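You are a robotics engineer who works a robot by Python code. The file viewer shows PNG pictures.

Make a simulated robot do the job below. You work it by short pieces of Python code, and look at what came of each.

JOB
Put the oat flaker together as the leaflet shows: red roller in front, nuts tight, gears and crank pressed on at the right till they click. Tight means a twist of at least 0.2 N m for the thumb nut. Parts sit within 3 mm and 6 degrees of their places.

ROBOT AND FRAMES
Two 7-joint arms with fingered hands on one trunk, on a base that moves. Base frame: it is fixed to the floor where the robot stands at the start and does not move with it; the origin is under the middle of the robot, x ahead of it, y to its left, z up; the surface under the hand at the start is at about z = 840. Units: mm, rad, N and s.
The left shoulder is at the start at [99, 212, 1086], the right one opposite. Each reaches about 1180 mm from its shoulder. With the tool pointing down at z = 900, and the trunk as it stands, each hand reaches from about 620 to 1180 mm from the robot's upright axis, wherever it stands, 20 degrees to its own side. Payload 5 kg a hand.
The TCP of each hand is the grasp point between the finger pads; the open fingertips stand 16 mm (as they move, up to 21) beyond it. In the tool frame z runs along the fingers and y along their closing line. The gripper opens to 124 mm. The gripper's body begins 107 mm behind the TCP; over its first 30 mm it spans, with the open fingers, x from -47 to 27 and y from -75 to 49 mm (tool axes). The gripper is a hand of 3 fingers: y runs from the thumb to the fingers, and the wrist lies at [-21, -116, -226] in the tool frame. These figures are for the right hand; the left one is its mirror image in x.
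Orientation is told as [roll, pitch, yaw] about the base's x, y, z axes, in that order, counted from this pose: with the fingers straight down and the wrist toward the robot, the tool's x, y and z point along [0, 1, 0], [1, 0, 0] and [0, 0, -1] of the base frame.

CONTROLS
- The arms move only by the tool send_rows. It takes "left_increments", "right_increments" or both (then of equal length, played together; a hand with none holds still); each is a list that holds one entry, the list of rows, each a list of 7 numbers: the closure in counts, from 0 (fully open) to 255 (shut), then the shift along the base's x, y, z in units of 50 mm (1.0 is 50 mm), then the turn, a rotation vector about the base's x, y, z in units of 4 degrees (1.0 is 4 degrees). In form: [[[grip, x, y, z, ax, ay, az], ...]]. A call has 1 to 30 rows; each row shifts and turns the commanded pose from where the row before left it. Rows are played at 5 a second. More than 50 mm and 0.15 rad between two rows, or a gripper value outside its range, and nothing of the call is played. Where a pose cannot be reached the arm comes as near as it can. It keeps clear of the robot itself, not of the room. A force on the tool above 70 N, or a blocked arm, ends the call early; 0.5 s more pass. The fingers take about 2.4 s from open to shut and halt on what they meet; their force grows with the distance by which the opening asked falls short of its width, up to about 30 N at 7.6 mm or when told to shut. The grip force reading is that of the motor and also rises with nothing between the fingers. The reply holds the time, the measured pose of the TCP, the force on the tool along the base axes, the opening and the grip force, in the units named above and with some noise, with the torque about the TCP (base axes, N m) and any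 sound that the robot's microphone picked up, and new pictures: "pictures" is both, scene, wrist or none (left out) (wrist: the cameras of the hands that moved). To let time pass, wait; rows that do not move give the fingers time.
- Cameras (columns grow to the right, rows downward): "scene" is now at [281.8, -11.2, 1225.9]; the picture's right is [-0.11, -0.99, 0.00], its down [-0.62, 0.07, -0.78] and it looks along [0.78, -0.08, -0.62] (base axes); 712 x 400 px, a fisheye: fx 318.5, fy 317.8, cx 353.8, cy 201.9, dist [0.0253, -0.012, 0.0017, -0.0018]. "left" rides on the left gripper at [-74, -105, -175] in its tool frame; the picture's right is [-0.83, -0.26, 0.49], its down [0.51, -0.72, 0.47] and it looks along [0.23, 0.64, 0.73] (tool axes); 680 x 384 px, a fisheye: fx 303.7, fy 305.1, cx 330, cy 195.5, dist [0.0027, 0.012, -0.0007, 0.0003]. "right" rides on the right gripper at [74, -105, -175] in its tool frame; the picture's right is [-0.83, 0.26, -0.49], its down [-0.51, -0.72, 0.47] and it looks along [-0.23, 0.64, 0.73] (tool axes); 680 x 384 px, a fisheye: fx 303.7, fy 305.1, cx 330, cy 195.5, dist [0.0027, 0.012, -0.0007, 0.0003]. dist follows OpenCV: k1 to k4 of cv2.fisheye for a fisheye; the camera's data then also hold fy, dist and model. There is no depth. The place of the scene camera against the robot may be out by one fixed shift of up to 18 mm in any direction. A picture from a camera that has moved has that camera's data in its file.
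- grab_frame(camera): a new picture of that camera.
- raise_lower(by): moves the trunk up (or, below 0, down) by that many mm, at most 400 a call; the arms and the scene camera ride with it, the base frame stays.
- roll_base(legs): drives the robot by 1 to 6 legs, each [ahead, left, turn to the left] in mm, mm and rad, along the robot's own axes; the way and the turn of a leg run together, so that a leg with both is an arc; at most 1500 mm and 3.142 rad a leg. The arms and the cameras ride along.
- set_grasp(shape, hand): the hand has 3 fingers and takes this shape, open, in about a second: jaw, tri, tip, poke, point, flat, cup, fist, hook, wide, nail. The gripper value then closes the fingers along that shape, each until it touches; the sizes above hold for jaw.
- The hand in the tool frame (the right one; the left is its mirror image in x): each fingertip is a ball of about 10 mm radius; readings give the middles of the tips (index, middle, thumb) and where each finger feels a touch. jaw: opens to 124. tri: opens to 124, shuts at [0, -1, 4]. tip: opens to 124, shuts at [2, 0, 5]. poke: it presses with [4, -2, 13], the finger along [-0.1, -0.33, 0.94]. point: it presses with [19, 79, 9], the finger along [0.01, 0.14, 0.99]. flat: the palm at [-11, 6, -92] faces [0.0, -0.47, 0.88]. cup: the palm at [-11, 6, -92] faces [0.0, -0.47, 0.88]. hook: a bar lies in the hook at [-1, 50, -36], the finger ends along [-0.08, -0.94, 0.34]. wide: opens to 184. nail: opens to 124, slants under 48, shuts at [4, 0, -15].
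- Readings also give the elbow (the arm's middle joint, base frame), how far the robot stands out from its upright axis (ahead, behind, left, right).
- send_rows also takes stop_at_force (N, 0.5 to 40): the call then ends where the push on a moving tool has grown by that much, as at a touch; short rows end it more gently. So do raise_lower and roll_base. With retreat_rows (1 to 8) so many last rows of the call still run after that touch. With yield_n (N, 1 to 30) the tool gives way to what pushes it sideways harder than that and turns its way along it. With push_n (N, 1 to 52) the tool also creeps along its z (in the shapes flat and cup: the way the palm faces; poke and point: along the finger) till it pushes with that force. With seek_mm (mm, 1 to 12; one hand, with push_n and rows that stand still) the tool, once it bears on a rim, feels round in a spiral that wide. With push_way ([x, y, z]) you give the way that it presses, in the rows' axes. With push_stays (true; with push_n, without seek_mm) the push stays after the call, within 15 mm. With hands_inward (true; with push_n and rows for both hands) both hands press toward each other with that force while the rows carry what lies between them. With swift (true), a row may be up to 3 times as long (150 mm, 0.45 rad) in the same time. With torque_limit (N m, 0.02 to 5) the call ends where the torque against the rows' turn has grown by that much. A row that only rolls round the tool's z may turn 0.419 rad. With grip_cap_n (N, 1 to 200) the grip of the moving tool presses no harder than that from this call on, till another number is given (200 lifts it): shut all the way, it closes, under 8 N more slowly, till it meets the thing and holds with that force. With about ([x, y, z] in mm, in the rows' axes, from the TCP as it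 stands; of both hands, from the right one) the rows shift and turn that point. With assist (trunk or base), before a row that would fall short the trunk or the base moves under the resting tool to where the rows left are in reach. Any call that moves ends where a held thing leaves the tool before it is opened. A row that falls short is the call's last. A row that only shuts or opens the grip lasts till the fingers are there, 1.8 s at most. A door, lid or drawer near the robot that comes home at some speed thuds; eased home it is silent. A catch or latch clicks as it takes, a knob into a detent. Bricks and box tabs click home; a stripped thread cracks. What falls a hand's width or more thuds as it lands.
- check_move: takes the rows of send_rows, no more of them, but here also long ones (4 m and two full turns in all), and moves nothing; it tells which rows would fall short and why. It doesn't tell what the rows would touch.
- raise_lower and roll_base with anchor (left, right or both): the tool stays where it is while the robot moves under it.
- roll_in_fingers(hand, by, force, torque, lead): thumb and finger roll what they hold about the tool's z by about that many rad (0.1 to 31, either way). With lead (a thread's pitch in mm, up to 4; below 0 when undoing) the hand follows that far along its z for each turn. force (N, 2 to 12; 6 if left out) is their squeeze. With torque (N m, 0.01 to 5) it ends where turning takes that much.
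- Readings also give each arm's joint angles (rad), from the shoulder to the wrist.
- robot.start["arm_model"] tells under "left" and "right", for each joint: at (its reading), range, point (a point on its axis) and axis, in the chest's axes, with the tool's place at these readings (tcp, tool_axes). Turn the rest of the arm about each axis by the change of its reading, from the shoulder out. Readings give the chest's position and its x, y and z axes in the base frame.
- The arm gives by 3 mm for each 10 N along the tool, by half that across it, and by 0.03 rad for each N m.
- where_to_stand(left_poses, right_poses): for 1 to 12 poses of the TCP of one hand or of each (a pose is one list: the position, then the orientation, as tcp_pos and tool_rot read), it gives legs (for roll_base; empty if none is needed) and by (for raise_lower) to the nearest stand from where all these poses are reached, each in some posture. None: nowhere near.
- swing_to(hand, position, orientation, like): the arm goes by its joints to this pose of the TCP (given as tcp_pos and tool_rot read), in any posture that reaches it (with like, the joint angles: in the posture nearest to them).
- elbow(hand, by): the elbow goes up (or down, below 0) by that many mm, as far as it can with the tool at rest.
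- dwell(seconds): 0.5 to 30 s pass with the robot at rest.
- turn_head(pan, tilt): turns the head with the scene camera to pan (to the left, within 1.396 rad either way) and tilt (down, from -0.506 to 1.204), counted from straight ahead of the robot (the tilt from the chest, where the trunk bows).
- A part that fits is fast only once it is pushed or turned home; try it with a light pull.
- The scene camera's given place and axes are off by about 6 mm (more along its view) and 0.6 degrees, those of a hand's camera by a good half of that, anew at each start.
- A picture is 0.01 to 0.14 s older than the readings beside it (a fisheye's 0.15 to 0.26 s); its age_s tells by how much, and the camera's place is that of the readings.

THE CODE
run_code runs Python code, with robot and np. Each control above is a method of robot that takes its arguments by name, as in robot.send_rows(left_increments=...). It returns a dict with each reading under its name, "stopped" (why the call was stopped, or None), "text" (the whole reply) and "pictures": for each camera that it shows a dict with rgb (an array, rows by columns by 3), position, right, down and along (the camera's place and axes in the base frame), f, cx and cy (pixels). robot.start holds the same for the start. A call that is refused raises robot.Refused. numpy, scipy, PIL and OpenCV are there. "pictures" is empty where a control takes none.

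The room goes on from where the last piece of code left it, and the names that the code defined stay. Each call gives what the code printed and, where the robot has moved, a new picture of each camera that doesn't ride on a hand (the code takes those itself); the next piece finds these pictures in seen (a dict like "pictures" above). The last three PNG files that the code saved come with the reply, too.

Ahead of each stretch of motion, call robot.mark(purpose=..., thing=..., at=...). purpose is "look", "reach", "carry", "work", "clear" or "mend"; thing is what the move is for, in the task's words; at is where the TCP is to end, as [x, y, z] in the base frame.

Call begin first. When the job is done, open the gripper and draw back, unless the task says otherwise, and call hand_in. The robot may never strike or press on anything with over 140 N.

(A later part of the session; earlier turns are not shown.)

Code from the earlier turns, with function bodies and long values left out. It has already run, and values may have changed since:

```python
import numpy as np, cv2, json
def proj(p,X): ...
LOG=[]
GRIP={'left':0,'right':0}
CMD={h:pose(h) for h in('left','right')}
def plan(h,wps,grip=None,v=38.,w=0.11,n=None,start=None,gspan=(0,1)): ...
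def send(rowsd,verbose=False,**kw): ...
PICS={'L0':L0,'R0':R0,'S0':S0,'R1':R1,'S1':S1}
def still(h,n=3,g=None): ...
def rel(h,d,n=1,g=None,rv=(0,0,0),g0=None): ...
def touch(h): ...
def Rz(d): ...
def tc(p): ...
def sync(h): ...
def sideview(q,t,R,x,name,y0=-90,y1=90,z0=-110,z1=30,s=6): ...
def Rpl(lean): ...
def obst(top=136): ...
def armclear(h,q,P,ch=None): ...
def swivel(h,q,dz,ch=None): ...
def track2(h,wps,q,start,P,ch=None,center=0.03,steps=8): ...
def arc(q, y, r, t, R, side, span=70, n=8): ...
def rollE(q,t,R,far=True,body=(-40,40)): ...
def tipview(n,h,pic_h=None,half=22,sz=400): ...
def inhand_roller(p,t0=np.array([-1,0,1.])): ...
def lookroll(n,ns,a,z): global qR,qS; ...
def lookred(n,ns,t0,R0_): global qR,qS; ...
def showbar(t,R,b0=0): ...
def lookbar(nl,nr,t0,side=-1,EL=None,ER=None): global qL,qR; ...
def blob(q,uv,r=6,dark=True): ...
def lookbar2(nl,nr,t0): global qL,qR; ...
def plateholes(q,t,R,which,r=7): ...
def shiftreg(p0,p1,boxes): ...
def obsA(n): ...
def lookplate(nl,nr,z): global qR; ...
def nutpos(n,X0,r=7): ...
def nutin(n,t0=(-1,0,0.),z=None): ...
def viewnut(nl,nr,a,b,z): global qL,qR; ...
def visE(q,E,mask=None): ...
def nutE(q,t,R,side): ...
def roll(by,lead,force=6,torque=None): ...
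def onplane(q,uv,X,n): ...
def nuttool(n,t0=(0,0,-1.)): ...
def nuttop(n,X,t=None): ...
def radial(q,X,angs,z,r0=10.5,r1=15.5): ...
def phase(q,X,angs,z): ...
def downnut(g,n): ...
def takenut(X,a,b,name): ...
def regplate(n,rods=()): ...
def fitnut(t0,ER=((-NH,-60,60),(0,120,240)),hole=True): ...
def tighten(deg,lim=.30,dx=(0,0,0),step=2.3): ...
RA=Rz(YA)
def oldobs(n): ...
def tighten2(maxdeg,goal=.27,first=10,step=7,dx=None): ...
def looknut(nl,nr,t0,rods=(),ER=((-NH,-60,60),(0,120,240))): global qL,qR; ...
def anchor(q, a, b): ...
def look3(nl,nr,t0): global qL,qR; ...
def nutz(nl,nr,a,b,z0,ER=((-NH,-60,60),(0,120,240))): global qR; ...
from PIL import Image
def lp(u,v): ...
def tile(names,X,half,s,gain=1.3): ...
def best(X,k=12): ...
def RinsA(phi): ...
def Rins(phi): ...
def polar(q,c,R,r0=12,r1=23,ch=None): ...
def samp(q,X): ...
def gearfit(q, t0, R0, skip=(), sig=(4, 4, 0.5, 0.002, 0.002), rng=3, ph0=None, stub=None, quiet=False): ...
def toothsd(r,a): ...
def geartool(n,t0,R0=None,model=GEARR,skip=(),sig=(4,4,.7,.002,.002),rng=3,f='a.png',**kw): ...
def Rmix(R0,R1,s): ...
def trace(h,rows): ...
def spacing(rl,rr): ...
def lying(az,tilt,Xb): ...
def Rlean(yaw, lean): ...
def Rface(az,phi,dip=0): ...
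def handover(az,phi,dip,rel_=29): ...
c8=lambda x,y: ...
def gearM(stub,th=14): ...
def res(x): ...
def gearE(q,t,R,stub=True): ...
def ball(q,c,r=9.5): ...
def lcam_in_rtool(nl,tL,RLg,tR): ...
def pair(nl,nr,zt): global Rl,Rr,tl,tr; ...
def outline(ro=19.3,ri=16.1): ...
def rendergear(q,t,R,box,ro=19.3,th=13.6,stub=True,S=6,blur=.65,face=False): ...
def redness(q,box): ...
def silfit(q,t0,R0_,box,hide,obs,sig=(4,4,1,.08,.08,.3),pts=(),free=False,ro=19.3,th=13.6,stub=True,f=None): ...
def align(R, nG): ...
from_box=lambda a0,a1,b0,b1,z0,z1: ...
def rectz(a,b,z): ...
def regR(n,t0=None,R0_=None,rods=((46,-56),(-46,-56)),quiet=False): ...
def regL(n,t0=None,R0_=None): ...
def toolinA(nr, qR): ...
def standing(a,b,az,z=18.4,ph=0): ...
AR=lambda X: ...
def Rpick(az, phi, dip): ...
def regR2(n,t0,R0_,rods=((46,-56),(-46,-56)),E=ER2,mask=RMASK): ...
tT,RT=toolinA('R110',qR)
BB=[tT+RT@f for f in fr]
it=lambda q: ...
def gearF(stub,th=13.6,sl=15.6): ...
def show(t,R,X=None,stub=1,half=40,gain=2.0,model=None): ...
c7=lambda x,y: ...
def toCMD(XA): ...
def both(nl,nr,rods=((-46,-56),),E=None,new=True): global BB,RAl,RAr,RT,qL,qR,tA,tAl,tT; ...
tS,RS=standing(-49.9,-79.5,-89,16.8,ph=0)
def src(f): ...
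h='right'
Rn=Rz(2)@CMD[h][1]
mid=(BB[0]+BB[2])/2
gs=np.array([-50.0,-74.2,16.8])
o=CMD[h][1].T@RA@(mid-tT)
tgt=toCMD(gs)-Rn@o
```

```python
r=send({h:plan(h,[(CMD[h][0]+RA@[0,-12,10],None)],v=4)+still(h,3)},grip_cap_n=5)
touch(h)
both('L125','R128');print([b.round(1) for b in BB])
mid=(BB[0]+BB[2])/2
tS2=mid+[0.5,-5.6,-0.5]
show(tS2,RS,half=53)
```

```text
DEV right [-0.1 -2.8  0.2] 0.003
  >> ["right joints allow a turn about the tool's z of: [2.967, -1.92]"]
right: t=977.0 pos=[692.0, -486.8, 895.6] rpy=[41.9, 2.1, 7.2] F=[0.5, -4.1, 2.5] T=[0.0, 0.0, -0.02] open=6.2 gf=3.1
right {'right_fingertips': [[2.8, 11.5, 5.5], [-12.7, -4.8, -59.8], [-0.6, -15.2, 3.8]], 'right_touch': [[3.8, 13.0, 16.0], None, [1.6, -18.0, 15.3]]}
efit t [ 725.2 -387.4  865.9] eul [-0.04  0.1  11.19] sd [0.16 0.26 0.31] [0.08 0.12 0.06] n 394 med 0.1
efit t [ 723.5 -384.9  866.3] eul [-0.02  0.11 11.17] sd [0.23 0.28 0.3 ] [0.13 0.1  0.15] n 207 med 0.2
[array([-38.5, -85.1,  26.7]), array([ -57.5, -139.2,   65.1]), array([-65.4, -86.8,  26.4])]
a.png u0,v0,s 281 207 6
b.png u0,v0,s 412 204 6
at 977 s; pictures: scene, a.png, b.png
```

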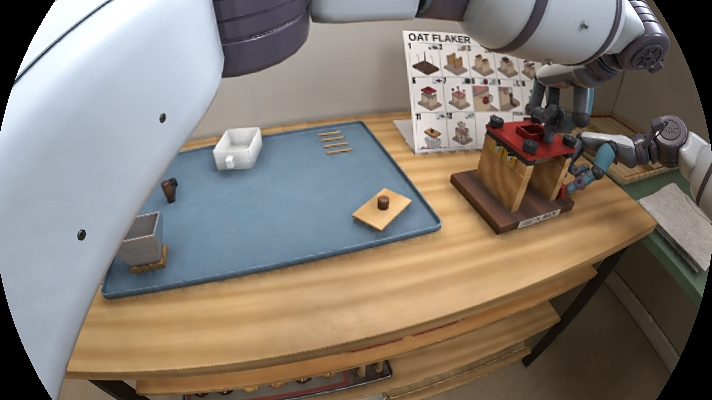

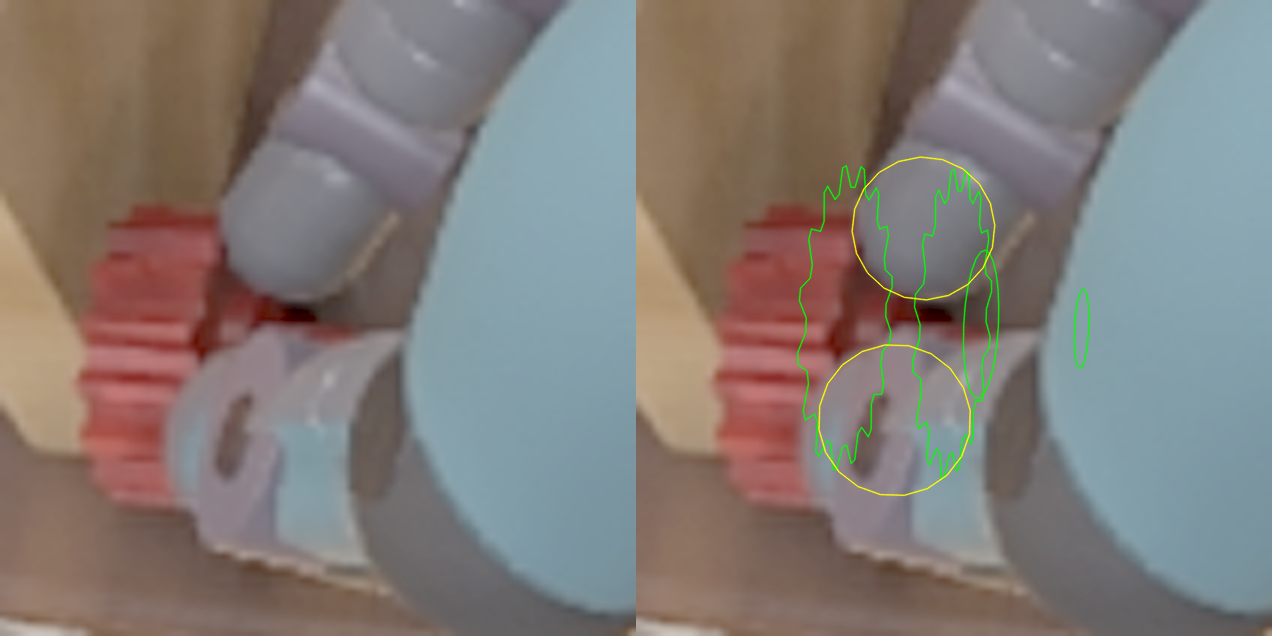

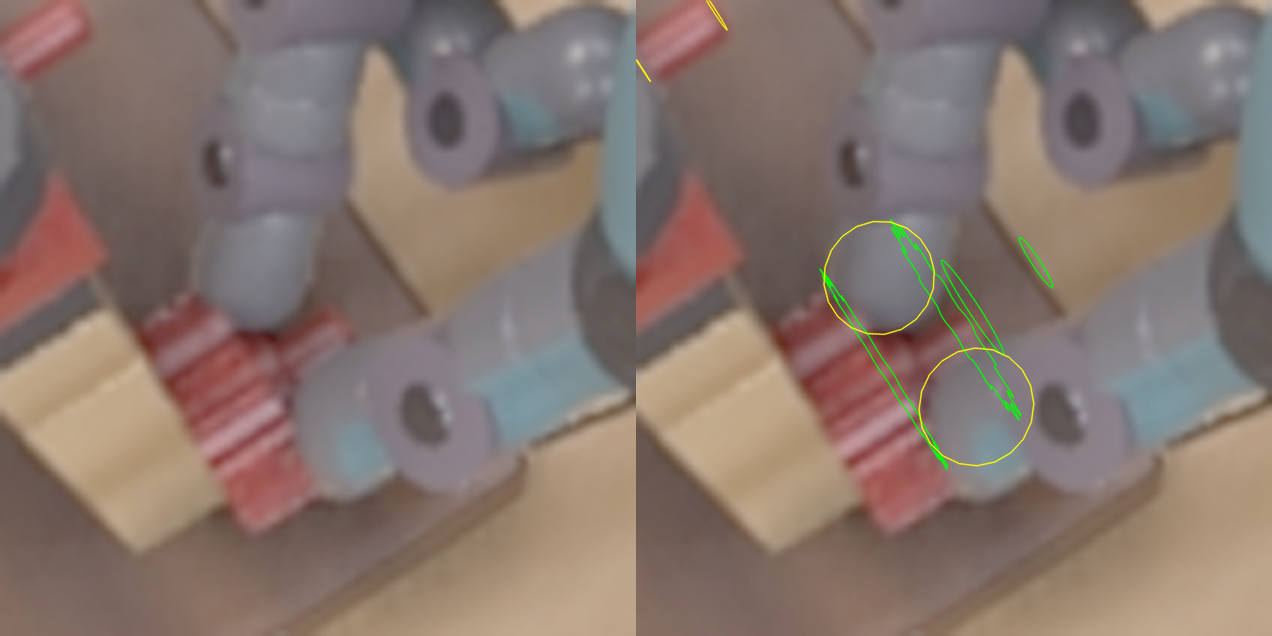

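```python
for k,p in PICS.items():
    t=p.get('st',{}).get('t',0)
    if t>860:
        hh=p['name'];s=p['st']
        print(k,t,s.get(hh+'_opening'),s.get(hh+'_finger_force'),np.round(s.get(hh+'_tcp_pos',[0])),np.degrees(s.get(hh+'_tool_rot',[0])).round())
for l in LOG:
    if l['t']>860: print(l['t'],l['stopped'],[x for x in l['text'].split('\n') if 'sound' in x or 'held' in x or 'squeeze' in x or 'thud' in x])
```

```text
R97 863.3 54.9 0.1 [909. 292. 929.] [-0. -0. 20.]
R98 866.5 54.9 0.0 [910. 296. 868.] [-0. -0. 20.]
R99 867.9 47.9 0.1 [912. 295. 863.] [-0. -0. 20.]
R100 871.1 24.6 11.5 [911. 295. 890.] [-0. -0. 20.]
L97 876.7 0.1 0.0 [ 720.  409. 1062.] [ 0. -0.  1.]
R101 876.7 0.1 16.4 [ 831.  104. 1039.] [ 8.  5. 14.]
S21 876.7 None None [0] [0.]
L98 884.5 54.3 0.0 [700.  68. 921.] [ 0.  0. 27.]
R102 884.5 54.6 0.1 [ 816. -110. 1065.] [ 24.  57. -62.]
S22 884.5 None None [0] [0.]
L99 887.4 54.3 0.0 [703.  70. 870.] [-0.  0. 26.]
L100 891.2 31.7 7.9 [705.  69. 895.] [-0.  0. 26.]
S23 891.2 None None [0] [0.]
R103 891.2 54.6 0.0 [ 815. -110. 1065.] [ 24.  56. -62.]
L101 895.5 32.3 8.5 [ 801.   80. 1016.] [-53.  -0.  -0.]
R104 895.5 54.4 0.1 [ 799.   23. 1028.] [ 28.  73. -61.]
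S24 895.5 None None [0] [0.]
L102 898.4 31.0 8.1 [ 801.   80. 1016.] [-53.  -0.  -0.]
R105 898.4 54.4 0.0 [ 800.   67. 1014.] [ 28.  73. -61.]
L103 900.5 31.0 7.6 [ 801.   80. 1017.] [-53.  -0.  -0.]
R106 900.5 26.8 4.8 [ 801.   68. 1012.] [ 27.  73. -61.]
L104 904.7 56.7 0.0 [ 802.  134. 1034.] [-53.  -0.  -0.]
R107 904.7 23.4 6.4 [ 801.   68. 1012.] [ 28.  73. -61.]
L105 915.7 0.2 0.0 [ 689. -394. 1013.] [-0.  0.  7.]
R108 915.7 24.7 6.2 [ 732. -496.  956.] [95. 68. 16.]
L106 920.0 0.2 0.0 [ 691. -395. 1001.] [-1. -0.  7.]
R109 920.0 0.1 8.9 [ 727. -492.  955.] [95. 68. 16.]
S25 920.0 None None [0] [0.]
L107 927.1 0.2 0.1 [ 691. -394.  998.] [-0. -0.  7.]
R110 927.1 52.5 0.1 [ 678. -516.  901.] [ 60.   8. -11.]
L108 929.8 0.2 0.1 [ 691. -395.  998.] [-1. -0.  7.]
R111 929.8 49.3 0.1 [ 683. -482.  888.] [ 60.   8. -11.]
L109 931.4 0.2 0.0 [ 691. -394.  998.] [-0. -0.  7.]
R112 931.4 43.9 0.0 [ 682. -484.  885.] [ 60.   8. -12.]
L110 935.1 0.2 0.1 [ 691. -395.  999.] [-0. -0.  7.]
R113 935.1 0.0 0.9 [ 683. -489.  899.] [ 60.   8. -11.]
L111 937.7 0.2 0.1 [ 691. -395.  998.] [-0. -0.  7.]
R114 937.7 23.8 0.2 [ 695. -507.  886.] [70. 10. 11.]
L112 940.5 0.2 0.0 [ 691. -395.  998.] [-0. -0.  7.]
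R115 940.5 19.7 0.0 [ 692. -489.  882.] [70. 10. 11.]
L113 941.6 0.2 0.0 [ 691. -395.  998.] [-0. -0.  7.]
R116 941.6 14.4 0.0 [ 692. -491.  883.] [70. 10. 11.]
L114 943.0 0.2 0.0 [ 691. -396. 1000.] [-0. -0.  7.]
R117 943.0 0.7 5.2 [ 693. -493.  885.] [70. 10. 11.]
L115 945.5 0.2 0.1 [ 692. -396. 1000.] [-0. -0.  7.]
R118 945.5 0.1 2.2 [ 694. -496.  891.] [70. 10. 11.]
L116 946.7 0.2 0.1 [ 692. -396. 1000.] [-0. -0.  7.]
R119 946.7 15.8 0.0 [ 694. -496.  891.] [70. 10. 11.]
L117 948.6 0.2 0.1 [ 692. -396. 1000.] [-0. -0.  7.]
R120 948.6 15.8 0.0 [ 693. -491.  884.] [70. 10. 11.]
L118 961.1 0.2 0.1 [ 692. -396. 1000.] [-0. -0.  7.]
R121 961.1 15.9 0.1 [ 693. -491.  882.] [70. 10.  6.]
L119 962.8 0.2 0.0 [ 692. -396. 1000.] [-0. -0.  7.]
R122 962.8 10.9 2.5 [ 694. -491.  882.] [70. 10.  6.]
L120 965.1 0.2 0.2 [ 692. -396. 1000.] [-0. -0.  7.]
R123 965.1 5.9 1.1 [ 695. -495.  887.] [70. 10.  6.]
L121 969.1 0.2 0.2 [ 692. -396. 1000.] [-0. -0.  7.]
R124 969.1 49.9 0.1 [ 692. -495.  906.] [42.  2.  5.]
L122 969.1 0.2 0.2 [ 692. -396. 1000.] [-0. -0.  7.]
R125 969.1 49.9 0.1 [ 692. -495.  906.] [42.  2.  5.]
L123 971.8 0.2 0.0 [ 692. -396. 1000.] [-0. -0.  7.]
R126 971.8 49.9 0.0 [ 691. -472.  886.] [42.  2.  7.]
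L124 974.7 0.2 0.0 [ 691. -397. 1001.] [-0. -0.  7.]
R127 974.7 27.8 5.6 [ 688. -474.  885.] [42.  2.  7.]
L125 977.0 0.2 0.1 [ 692. -396. 1000.] [-0. -0.  7.]
R128 977.0 6.2 3.1 [ 692. -487.  896.] [42.  2.  7.]
863.3 None []
866.5 None []
867.9 None []
869.8 None []
871.1 None []
872.7 None []
875.2 stopped in row 11 (right hand): the held thing left the tool; the commanded pose is now the measured one ['heard: thud', 'stopped in row 11 (right hand): the held thing left the tool; the commanded pose is now the measured one']
876.7 None []
878.4 None []
884.5 None []
887.4 None []
889.7 None []
891.2 None []
895.5 None []
898.4 None []
900.5 None []
901.0 None []
902.6 None []
904.7 None []
906.3 None []
911.2 None []
915.7 None []
917.8 None []
918.6 stopped in row 2 (right hand): the held thing left the tool; the commanded pose is now the measured one ['stopped in row 2 (right hand): the held thing left the tool; the commanded pose is now the measured one']
920.0 stopped in row 4 (right hand): the force on the tool changed by as much as was asked; the commanded pose now lies on the row's line, as far along as the tool got []
921.5 None []
922.7 None []
927.1 None []
929.8 None []
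931.4 None []
933.4 None []
935.1 stopped in row 6 (right hand): the held thing left the tool; the commanded pose is now the measured one ['stopped in row 6 (right hand): the held thing left the tool; the commanded pose is now the measured one']
937.7 None []
940.5 stopped in row 11 (right hand): the held thing left the tool; the commanded pose is now the measured one ['stopped in row 11 (right hand): the held thing left the tool; the commanded pose is now the measured one']
941.6 None []
943.0 None []
944.0 None []
945.5 None []
946.7 None []
948.6 None []
961.1 None []
962.8 None []
965.1 None []
966.1 None []
969.1 None []
971.8 None []
974.7 None []
977.0 None []
at 977 s; pictures: none, as the robot has not moved
```

```python
def tl(names,half=50,s=4,X=(0,0,5)):
    out=[]
    for n in names:
        q=tc(PICS[n]);u,v=proj(q,np.array(X,float));u0=int(u-half);v0=int(v-half)
        im=np.clip(cv2.resize(q['rgb'][v0:v0+2*half,u0:u0+2*half],None,fx=s,fy=s,interpolation=cv2.INTER_CUBIC)*1.5,0,255).astype(np.uint8);cv2.putText(im,n+' t=%.1f'%PICS[n]['st']['t'],(5,20),0,.6,(255,255,0),1);out.append(im)
    return np.hstack(out)
Image.fromarray(np.vstack([tl(['L99','L100','L101','L102']),tl(['R99','R100','R106','R107'])])).save('a.png')
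Image.fromarray(np.vstack([tl(['R108','R109','R112','R113']),tl(['R126','R127','R128','R125'])])).save('b.png')
for l in LOG:
    if 868<l['t']<876 or 900<l['t']<921:print(l['t'],l['right_opening'],l['right_finger_force'],l['right_force'],l['right_fingertips'],l.get('right_touch'))
```

```text
869.8 24.9 11.4 [-0.1, 0.6, 0.9] [[13.2, 20.4, 4.6], [-11.9, 21.7, 5.2], [0.9, -24.9, 3.3]] [[10.1, 13.0, 5.5], [-9.9, 14.9, 4.5], [-2.0, -18.7, 5.7]]
871.1 24.6 11.5 [-0.1, 0.1, 0.4] [[13.2, 20.4, 4.6], [-11.9, 21.7, 5.2], [-0.1, -25.8, 2.6]] [[10.2, 12.9, 5.6], [-10.0, 14.2, 5.3], [-1.7, -18.4, 6.0]]
872.7 24.6 11.3 [0.2, -0.1, -0.5] [[13.2, 20.4, 4.6], [-11.9, 21.7, 5.2], [-0.1, -25.8, 2.6]] [[9.7, 12.7, 5.7], [-10.1, 13.6, 5.1], [-2.1, -17.8, 6.0]]
875.2 5.6 0.2 [-0.5, 1.8, -0.3] [[12.0, 12.6, 4.6], [-12.2, 12.2, 5.4], [-0.2, -14.9, 3.5]] None
900.5 26.8 4.8 [0.9, 0.7, 0.7] [[11.9, 19.3, 5.2], [-11.7, 21.2, 4.8], [0.0, -27.9, 3.2]] [[9.0, 12.4, 4.7], [-7.4, 14.6, 4.9], [-1.1, -19.4, 3.7]]
901.0 24.3 6.1 [0.9, -0.3, 0.1] [[11.9, 19.3, 5.2], [-11.7, 21.2, 4.8], [-0.2, -27.1, 4.0]] [[9.5, 11.6, 5.2], [-7.4, 14.1, 5.0], [-1.4, -17.1, 4.1]]
902.6 24.1 6.6 [-0.6, 0.3, 0.3] [[12.4, 17.5, 4.8], [-11.7, 21.2, 4.8], [-2.0, -26.7, 4.4]] [[8.0, 12.6, 5.0], [-7.5, 14.9, 4.7], [-0.3, -18.2, 3.8]]
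904.7 23.4 6.4 [0.1, -0.2, 1.0] [[10.9, 19.5, 4.9], [-11.7, 21.2, 4.8], [0.0, -27.1, 3.9]] [[8.7, 11.7, 4.9], [-8.3, 14.0, 6.0], [-0.3, -18.0, 4.3]]
906.3 23.4 5.9 [0.4, 0.2, 0.4] [[10.9, 19.5, 4.9], [-11.7, 21.2, 4.8], [0.0, -27.1, 3.9]] [[9.0, 12.6, 5.8], [-8.2, 13.6, 5.4], [-1.3, -17.4, 4.3]]
911.2 24.1 6.2 [0.0, -0.7, -1.0] [[13.6, 18.3, 4.6], [-13.7, 20.2, 5.0], [0.0, -27.1, 3.9]] [[9.2, 11.9, 5.4], [-7.3, 13.7, 4.8], [-0.7, -17.7, 4.3]]
915.7 24.7 6.2 [0.5, 0.0, 0.5] [[11.9, 19.3, 4.6], [-11.9, 21.6, 5.6], [0.8, -26.6, 2.7]] [[7.3, 13.2, 5.1], [-7.9, 13.6, 3.7], [-0.1, -18.7, 3.5]]
917.8 18.9 4.2 [0.3, -0.3, 0.5] [[11.5, 12.9, 5.2], [-11.6, 18.0, 4.3], [0.5, -22.2, 2.8]] None
918.6 2.9 0.1 [0.1, 0.1, 0.0] [[12.0, 7.2, 5.0], [-12.2, 10.6, 4.2], [0.3, -15.3, 3.3]] None
920.0 0.1 8.9 [0.8, 0.7, 1.0] [[15.0, 9.9, 6.3], [-13.5, -0.1, 3.0], [2.5, 0.6, 1.8]] None
at 977 s; pictures: a.png, b.png
```

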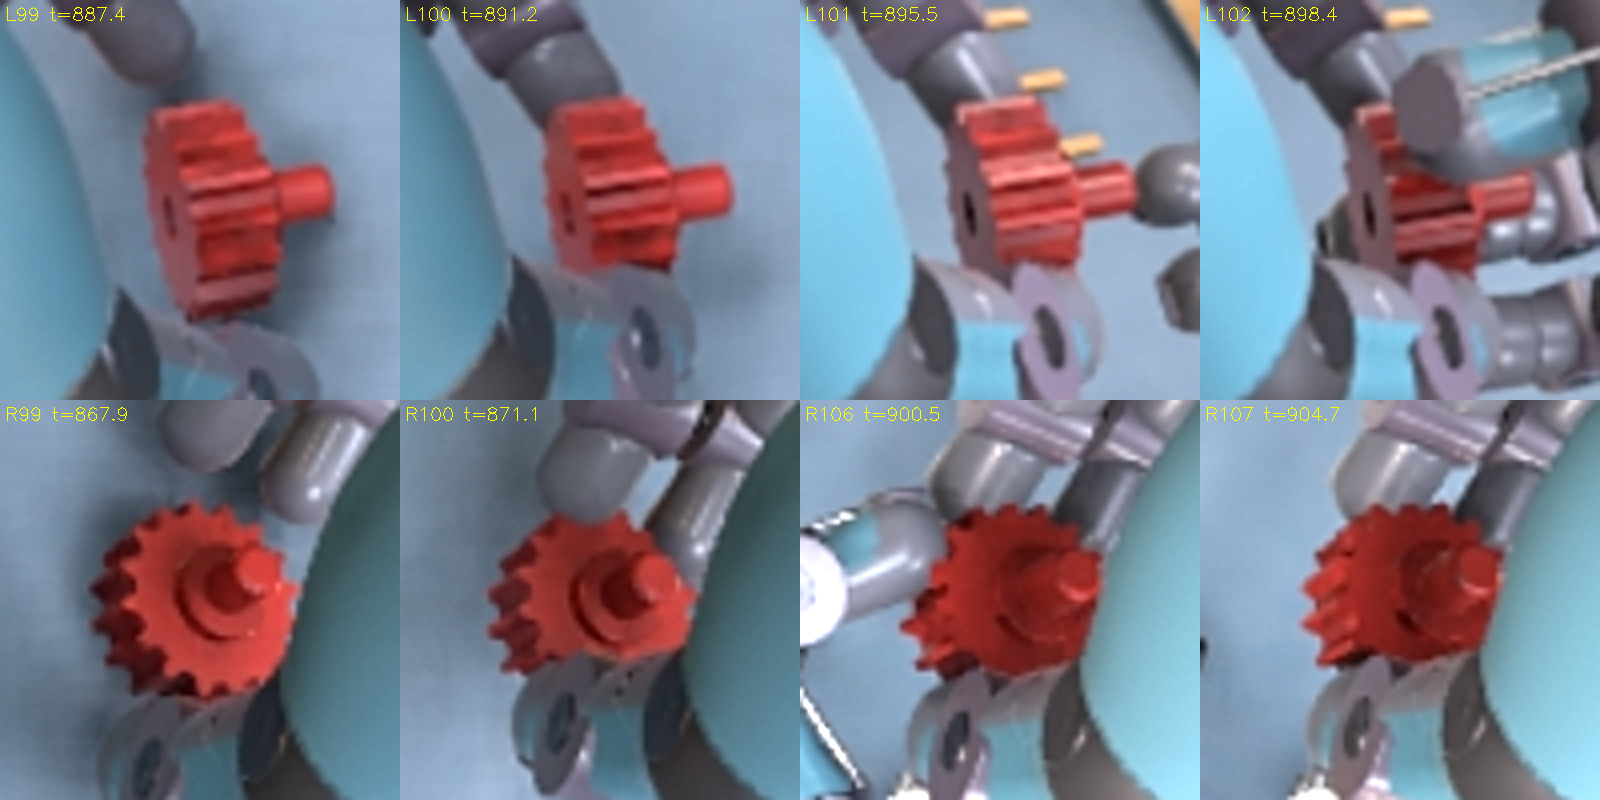

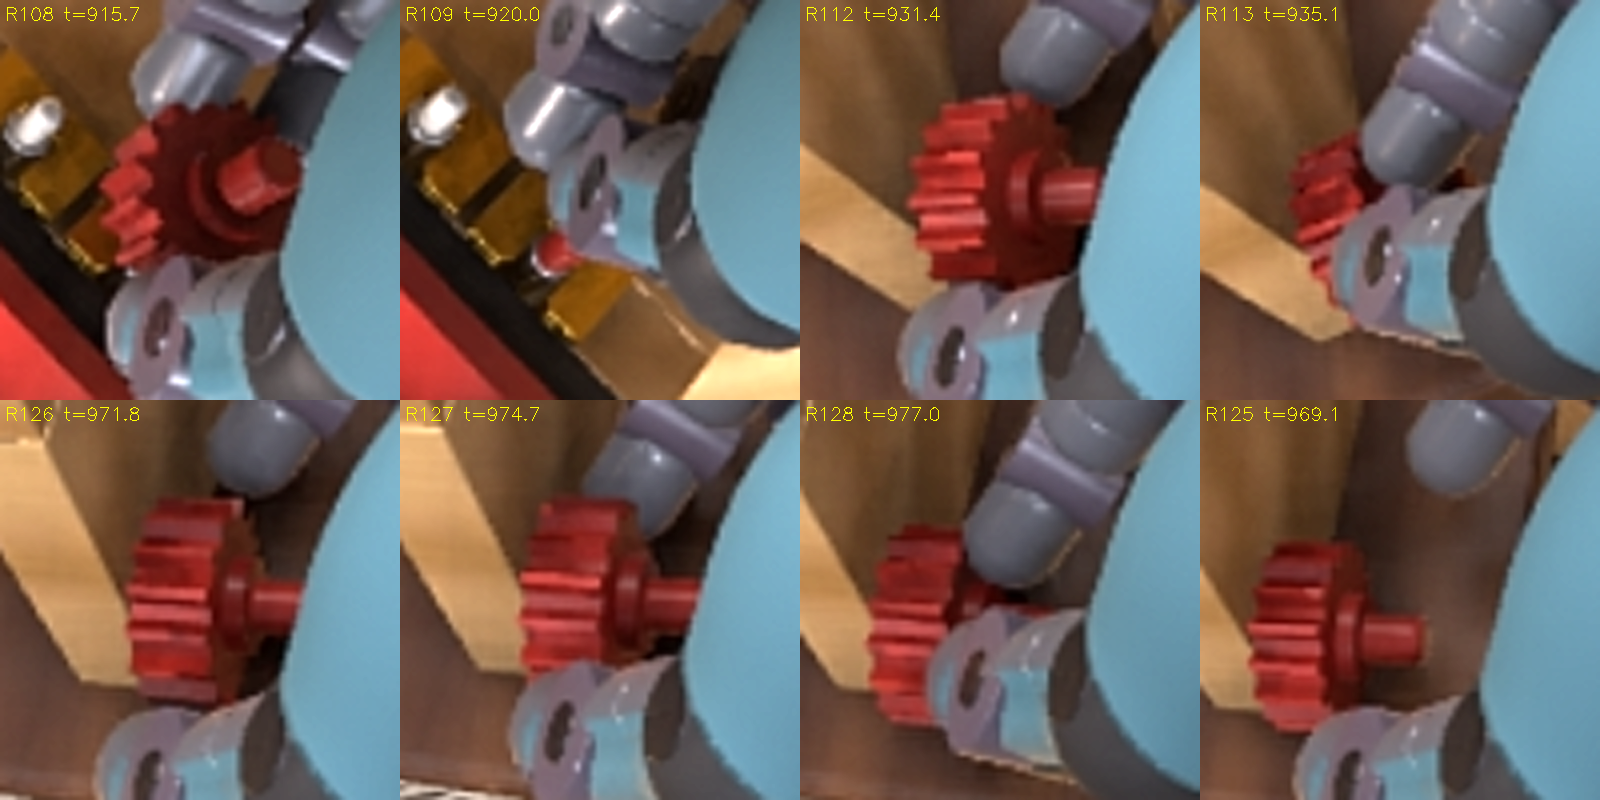

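```python
def tl1(n,half=45,s=8,X=(0,0,5),flip=False):
    q=tc(PICS[n]);u,v=proj(q,np.array(X,float));
    M=np.array([[s,0,-(u-half)*s],[0,s,-(v-half)*s]],float)
    im=np.clip(cv2.warpAffine(q['rgb'],M,(2*half*s,2*half*s),flags=cv2.INTER_CUBIC)*1.7,0,255).astype(np.uint8).copy()
    hh=PICS[n]['name']
    for f in (PICS[n]['st'][hh+'_fingertips'][0],PICS[n]['st'][hh+'_fingertips'][2]):
        uv=proj(q,np.array(f)+[0,1.2,0]);cv2.drawMarker(im,(int((uv[0]-u+half)*s),int((uv[1]-v+half)*s)),(0,255,0),cv2.MARKER_CROSS,14,1)
    return im[:,::-1] if flip else im
Image.fromarray(np.hstack([tl1('L101',flip=True),tl1('R127')])).save('a.png')
Image.fromarray(np.hstack([tl1('L99',flip=True),tl1('R126')])).save('b.png')
for l in LOG[-4:]:print(l['text'])
```

```text
t: 969.1
left_tcp_pos: [691.6, -396.3, 1000.1]
left_tool_rot: [-0.007, -0.004, 0.123]
left_force: [-0.2, 0.0, -0.1]
left_mean force: [-0.09, -0.26, 0.72]
left_wrist_torque: [-0.04, 0.01, 0.01]
left_opening: 0.2
left_finger_force: 0.2
left_shape: poke
left_fingertips: [[-4.9, 0.9, 4.6], [12.3, -4.9, -57.0], [-8.0, -4.3, -48.8]]
left_joint angles: [2.524, -0.26, -1.609, 1.302, 1.255, -1.602, 1.677]
left_elbow: [531.0, 56.9, 1226.4]
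right_tcp_pos: [692.1, -495.2, 906.0]
right_tool_rot: [0.734, 0.031, 0.086]
right_force: [0.3, 0.0, 0.3]
right_mean force: [0.03, 0.19, -0.09]
right_wrist_torque: [0.01, -0.02, -0.01]
right_opening: 49.9
right_finger_force: 0.1
right_shape: tip
right_fingertips: [[-0.3, 35.0, 5.1], [-13.6, -4.5, -57.4], [0.6, -36.1, 2.3]]
right_joint angles: [1.665, 1.527, -1.058, 1.653, 2.257, -0.911, 0.042]
right_elbow: [151.7, -686.9, 1071.5]
right joints allow a turn about the tool's z of: [2.967, -1.92]
trunk travel left (down, up): [-274.0, 289.0]
robot x, y, heading: [2.4, 0.5, -0.003]
stands out: [758.0, 297.0, 292.0, 803.0]
chest position: [82.7, -0.0, 1097.6]
chest axes: [[0.8071, 0.0, -0.5904], [0.0, 1.0, 0.0], [0.5904, 0.0, 0.8071]]
head pan, tilt: [-0.106, 0.672]
t: 971.8
left_tcp_pos: [691.7, -396.2, 999.9]
left_tool_rot: [-0.007, -0.004, 0.123]
left_force: [-0.4, 0.5, -0.2]
left_mean force: [-0.25, 0.02, 0.68]
left_wrist_torque: [0.0, 0.01, -0.02]
left_opening: 0.2
left_finger_force: 0.0
left_shape: poke
left_fingertips: [[-5.6, -1.1, 4.4], [12.3, -4.9, -57.0], [-8.0, -4.3, -48.8]]
left_joint angles: [2.522, -0.26, -1.609, 1.302, 1.255, -1.6, 1.677]
left_elbow: [529.7, 53.6, 1230.1]
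right_tcp_pos: [691.4, -471.8, 885.6]
right_tool_rot: [0.733, 0.034, 0.128]
right_force: [0.9, 0.2, 0.0]
right_mean force: [-0.16, -0.07, -0.03]
right_wrist_torque: [0.0, 0.02, 0.01]
right_opening: 49.9
right_finger_force: 0.0
right_shape: tip
right_fingertips: [[-0.3, 35.0, 5.1], [-13.6, -4.5, -57.4], [0.6, -36.1, 2.3]]
right_joint angles: [1.639, 1.506, -1.065, 1.676, 2.255, -0.887, 0.017]
right_elbow: [158.8, -688.6, 1066.1]
right joints allow a turn about the tool's z of: [2.967, -1.92]
trunk travel left (down, up): [-274.0, 289.0]
robot x, y, heading: [2.4, 0.5, -0.003]
stands out: [758.0, 297.0, 292.0, 795.0]
chest position: [82.8, -0.0, 1097.6]
chest axes: [[0.8071, 0.0, -0.5904], [0.0, 1.0, 0.0], [0.5904, 0.0, 0.8071]]
head pan, tilt: [-0.106, 0.672]
t: 974.7
left_tcp_pos: [691.2, -396.6, 1000.7]
left_tool_rot: [-0.007, -0.004, 0.123]
left_force: [0.1, 0.1, 0.9]
left_mean force: [-1.02, -0.02, 2.43]
left_wrist_torque: [0.01, -0.02, -0.02]
left_opening: 0.2
left_finger_force: 0.0
left_shape: poke
left_fingertips: [[-3.9, 0.9, 3.6], [12.3, -4.9, -57.0], [-8.9, -5.0, -50.0]]
left_joint angles: [2.524, -0.26, -1.609, 1.302, 1.255, -1.602, 1.677]
left_elbow: [529.0, 54.6, 1226.1]
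right_tcp_pos: [688.0, -473.7, 884.9]
right_tool_rot: [0.732, 0.034, 0.124]
right_force: [0.2, -2.7, 1.6]
right_mean force: [0.37, -3.49, 0.72]
right_wrist_torque: [0.08, 0.02, -0.05]
right_opening: 27.8
right_finger_force: 5.6
right_shape: tip
right_fingertips: [[1.9, 21.9, 4.4], [-12.8, -3.0, -67.0], [1.1, -27.2, 4.4]]
right_touch: [[4.0, 19.0, 9.8], -, [0.4, -17.6, 4.6]]
right_joint angles: [1.635, 1.513, -1.065, 1.679, 2.258, -0.883, 0.016]
right_elbow: [158.0, -689.8, 1068.0]
right joints allow a turn about the tool's z of: [3.142, -1.92]
trunk travel left (down, up): [-274.0, 289.0]
robot x, y, heading: [2.4, 0.5, -0.003]
stands out: [754.0, 298.0, 292.0, 796.0]
chest position: [82.4, -0.3, 1097.7]
chest axes: [[0.8073, 0.0001, -0.5901], [0.0001, 1.0, 0.0003], [0.5901, -0.0003, 0.8073]]
head pan, tilt: [-0.106, 0.672]
t: 977.0
left_tcp_pos: [691.6, -396.4, 999.8]
left_tool_rot: [-0.007, -0.004, 0.123]
left_force: [0.0, -0.6, 0.0]
left_mean force: [-0.72, 0.03, 1.41]
left_wrist_torque: [-0.02, 0.01, -0.03]
left_opening: 0.2
left_finger_force: 0.1
left_shape: poke
left_fingertips: [[-5.6, -0.7, 4.2], [12.3, -4.9, -57.0], [-7.7, -3.9, -49.5]]
left_joint angles: [2.524, -0.26, -1.609, 1.302, 1.255, -1.602, 1.677]
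left_elbow: [529.0, 54.6, 1226.1]
right_tcp_pos: [692.0, -486.8, 895.6]
right_tool_rot: [0.732, 0.036, 0.125]
right_force: [0.5, -4.1, 2.5]
right_mean force: [0.83, -2.76, 0.67]
right_wrist_torque: [0.0, 0.0, -0.02]
right_opening: 6.2
right_finger_force: 3.1
right_shape: tip
right_fingertips: [[2.8, 11.5, 5.5], [-12.7, -4.8, -59.8], [-0.6, -15.2, 3.8]]
right_touch: [[3.8, 13.0, 16.0], -, [1.6, -18.0, 15.3]]
right_joint angles: [1.642, 1.508, -1.049, 1.648, 2.265, -0.92, 0.005]
right_elbow: [157.3, -688.7, 1069.2]
right joints allow a turn about the tool's z of: [2.967, -1.92]
trunk travel left (down, up): [-274.0, 289.0]
robot x, y, heading: [2.4, 0.5, -0.003]
stands out: [757.0, 297.0, 292.0, 801.0]
chest position: [82.7, -0.2, 1097.6]
chest axes: [[0.8071, 0.0001, -0.5904], [0.0, 1.0, 0.0002], [0.5904, -0.0002, 0.8071]]
head pan, tilt: [-0.106, 0.672]
at 977 s; pictures: a.png, b.png
```

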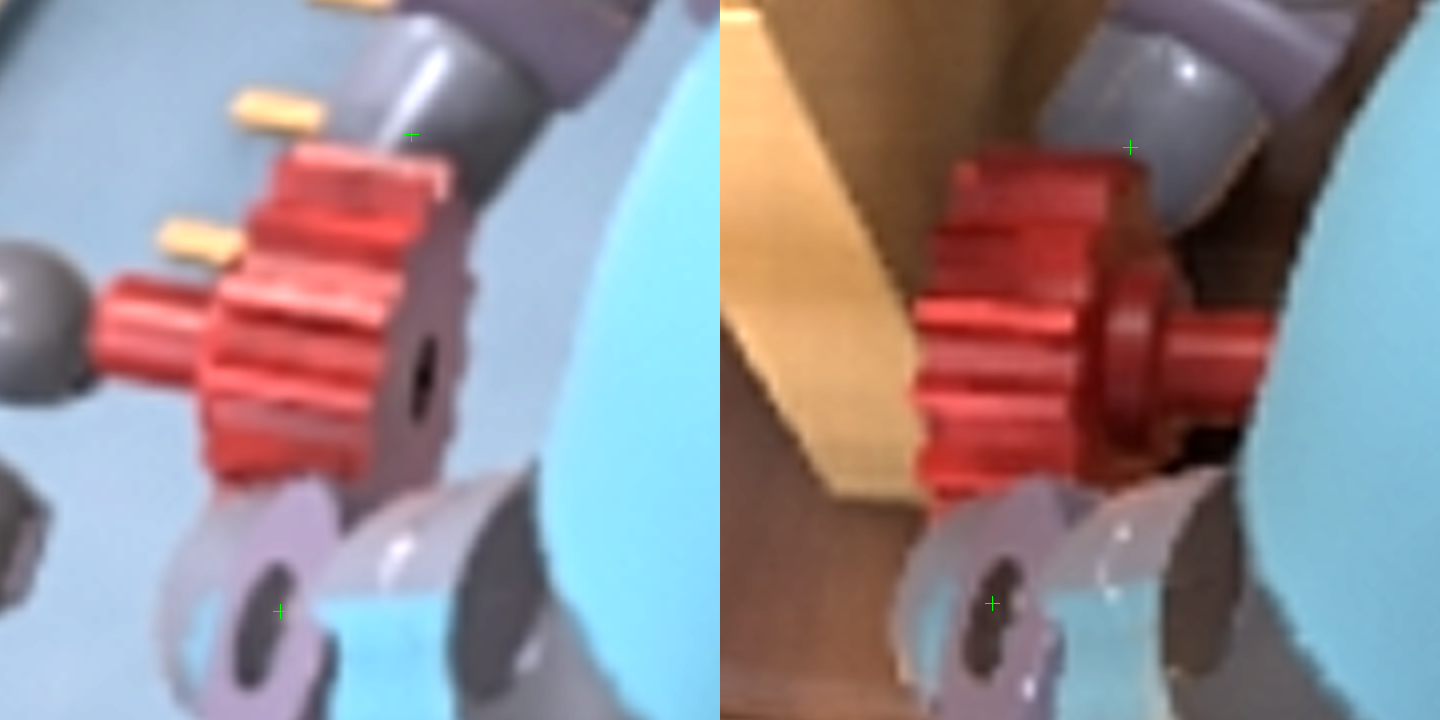

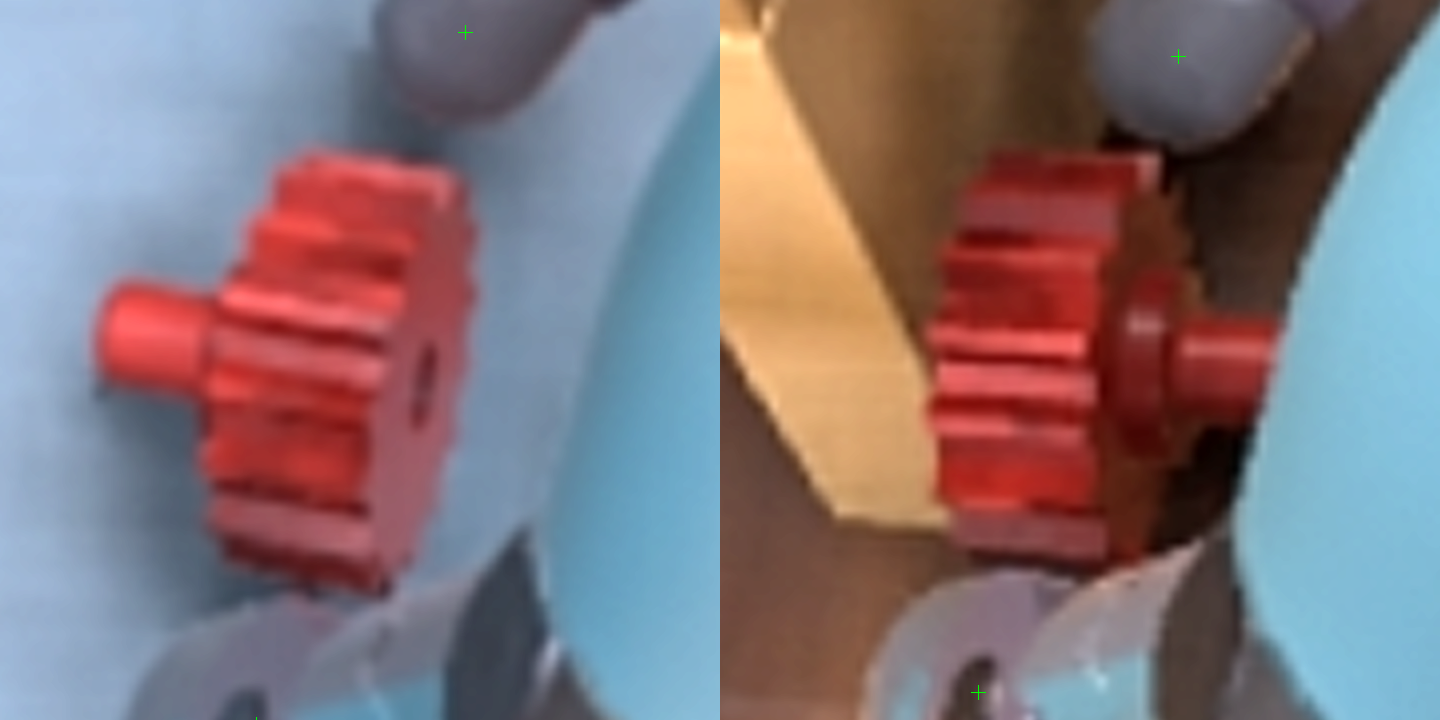

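```python
CMD[h]=sync(h)
p,R=CMD[h];piv=toCMD([-60,-65,17]);piv[2]=p[2]
wps=[(piv+Rz(-ps)@(p-piv),Rz(-ps)@R) for ps in(7,14,22)]
nrm=RA@Rz(-22)@np.array([0,-1.,0])
robot.mark(purpose='mend',thing='red gear',at=wps[-1][0].round().tolist())
GRIP[h]=236
rows=plan(h,wps,w=.07)
rows+=rel(h,nrm*5,2,g=236)+rel(h,(0,0,0),3,g=150,g0=236)+still(h,2,150)
r=send({h:rows},grip_cap_n=5)
touch(h)
both('L126','R129');print([b.round(1) for b in BB])
tS,RS=standing(-61,-80,-112,16.8)
show(tS,RS,half=53)
```

```text
>> ["right joints allow a turn about the tool's z of: [2.618, -0.698]"]
right: t=981.9 pos=[682.3, -493.7, 896.1] rpy=[42.2, 2.1, -15.0] F=[-0.9, 0.5, 0.4] T=[0.05, 0.0, -0.01] open=50.2 gf=0.0
right {'right_fingertips': [[0.3, 34.8, 5.2], [-13.1, -3.9, -56.5], [0.0, -35.8, 3.3]]}
efit t [ 722.9 -388.6  865.5] eul [-0.22 -0.05 11.19] sd [0.17 0.26 0.27] [0.07 0.08 0.08] n 419 med 0.13
efit t [ 723.5 -384.9  866.6] eul [-0.02  0.12 11.14] sd [0.23 0.28 0.3 ] [0.13 0.1  0.14] n 218 med 0.16
[array([ -28.2, -107.1,   24.4]), array([ -84.3, -136.9,   62.5]), array([-92.2, -77.4,  28.4])]
a.png u0,v0,s 262 217 6
b.png u0,v0,s 408 221 6
at 989 s; pictures: scene, a.png, b.png
```

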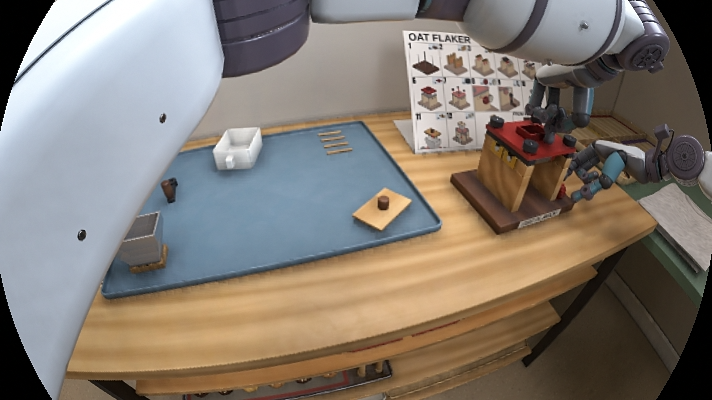

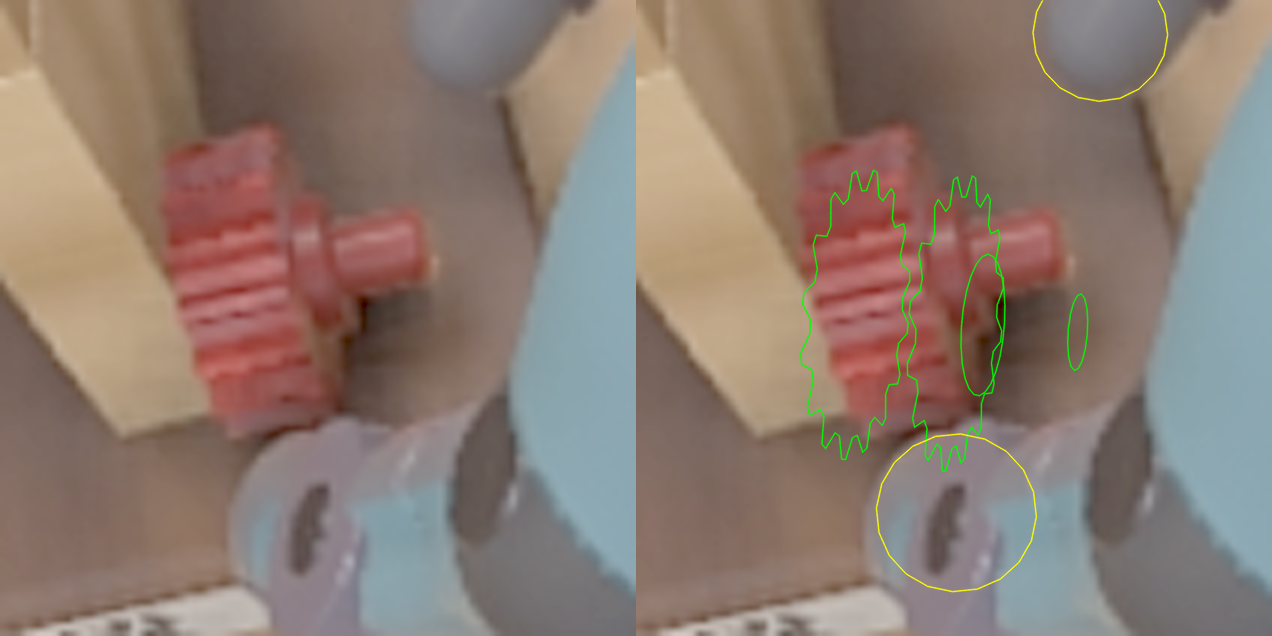

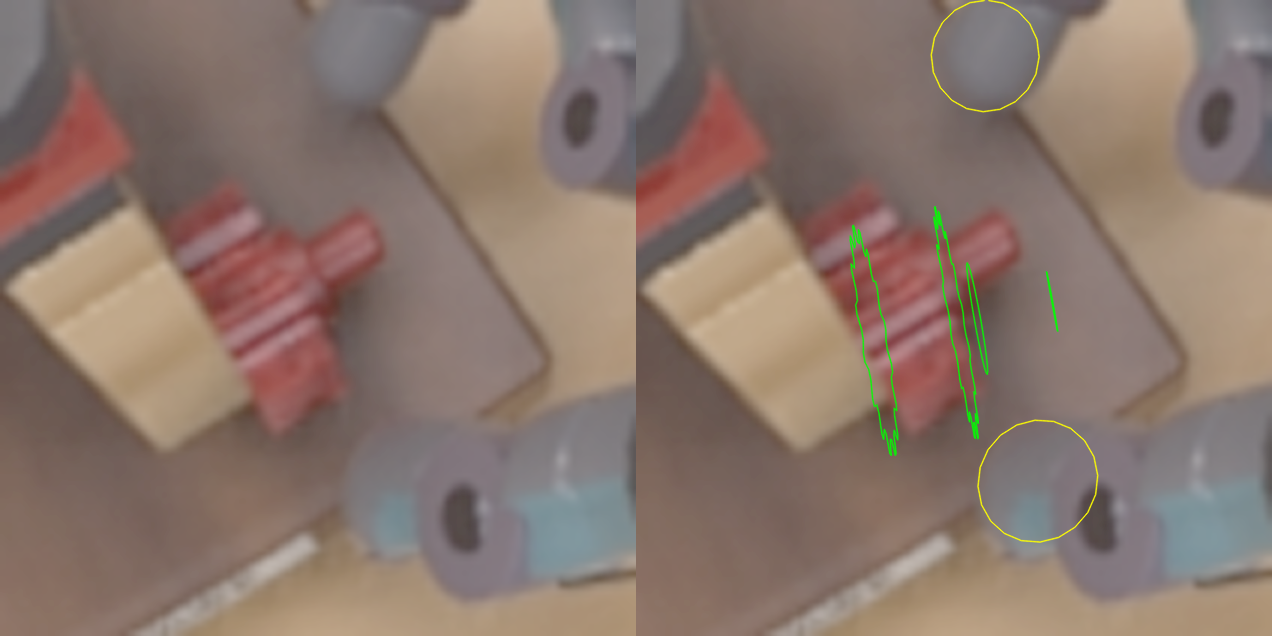

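```python
both('L127','R130')
def gearpose(t0,R0_,qs,stub=1,sig=(4,4,3,.1,.1,.3)):
    pass
tS,RS=standing(-54.2,-79.0,-90,16.8)
show(tS,RS,half=40)
Image.fromarray(np.hstack([tl1('R129',X=(0,0,15)),tl1('R130',X=(0,0,15))])).save('c.png')
```

```text
efit t [ 723.  -388.6  865.4] eul [-0.22 -0.05 11.19] sd [0.17 0.26 0.27] [0.07 0.08 0.08] n 415 med 0.13
efit t [ 723.5 -384.9  866.6] eul [-0.02  0.11 11.15] sd [0.23 0.28 0.3 ] [0.13 0.1  0.14] n 218 med 0.16
a.png u0,v0,s 273 223 8
b.png u0,v0,s 417 229 8
at 999 s; pictures: a.png, b.png, c.png
```

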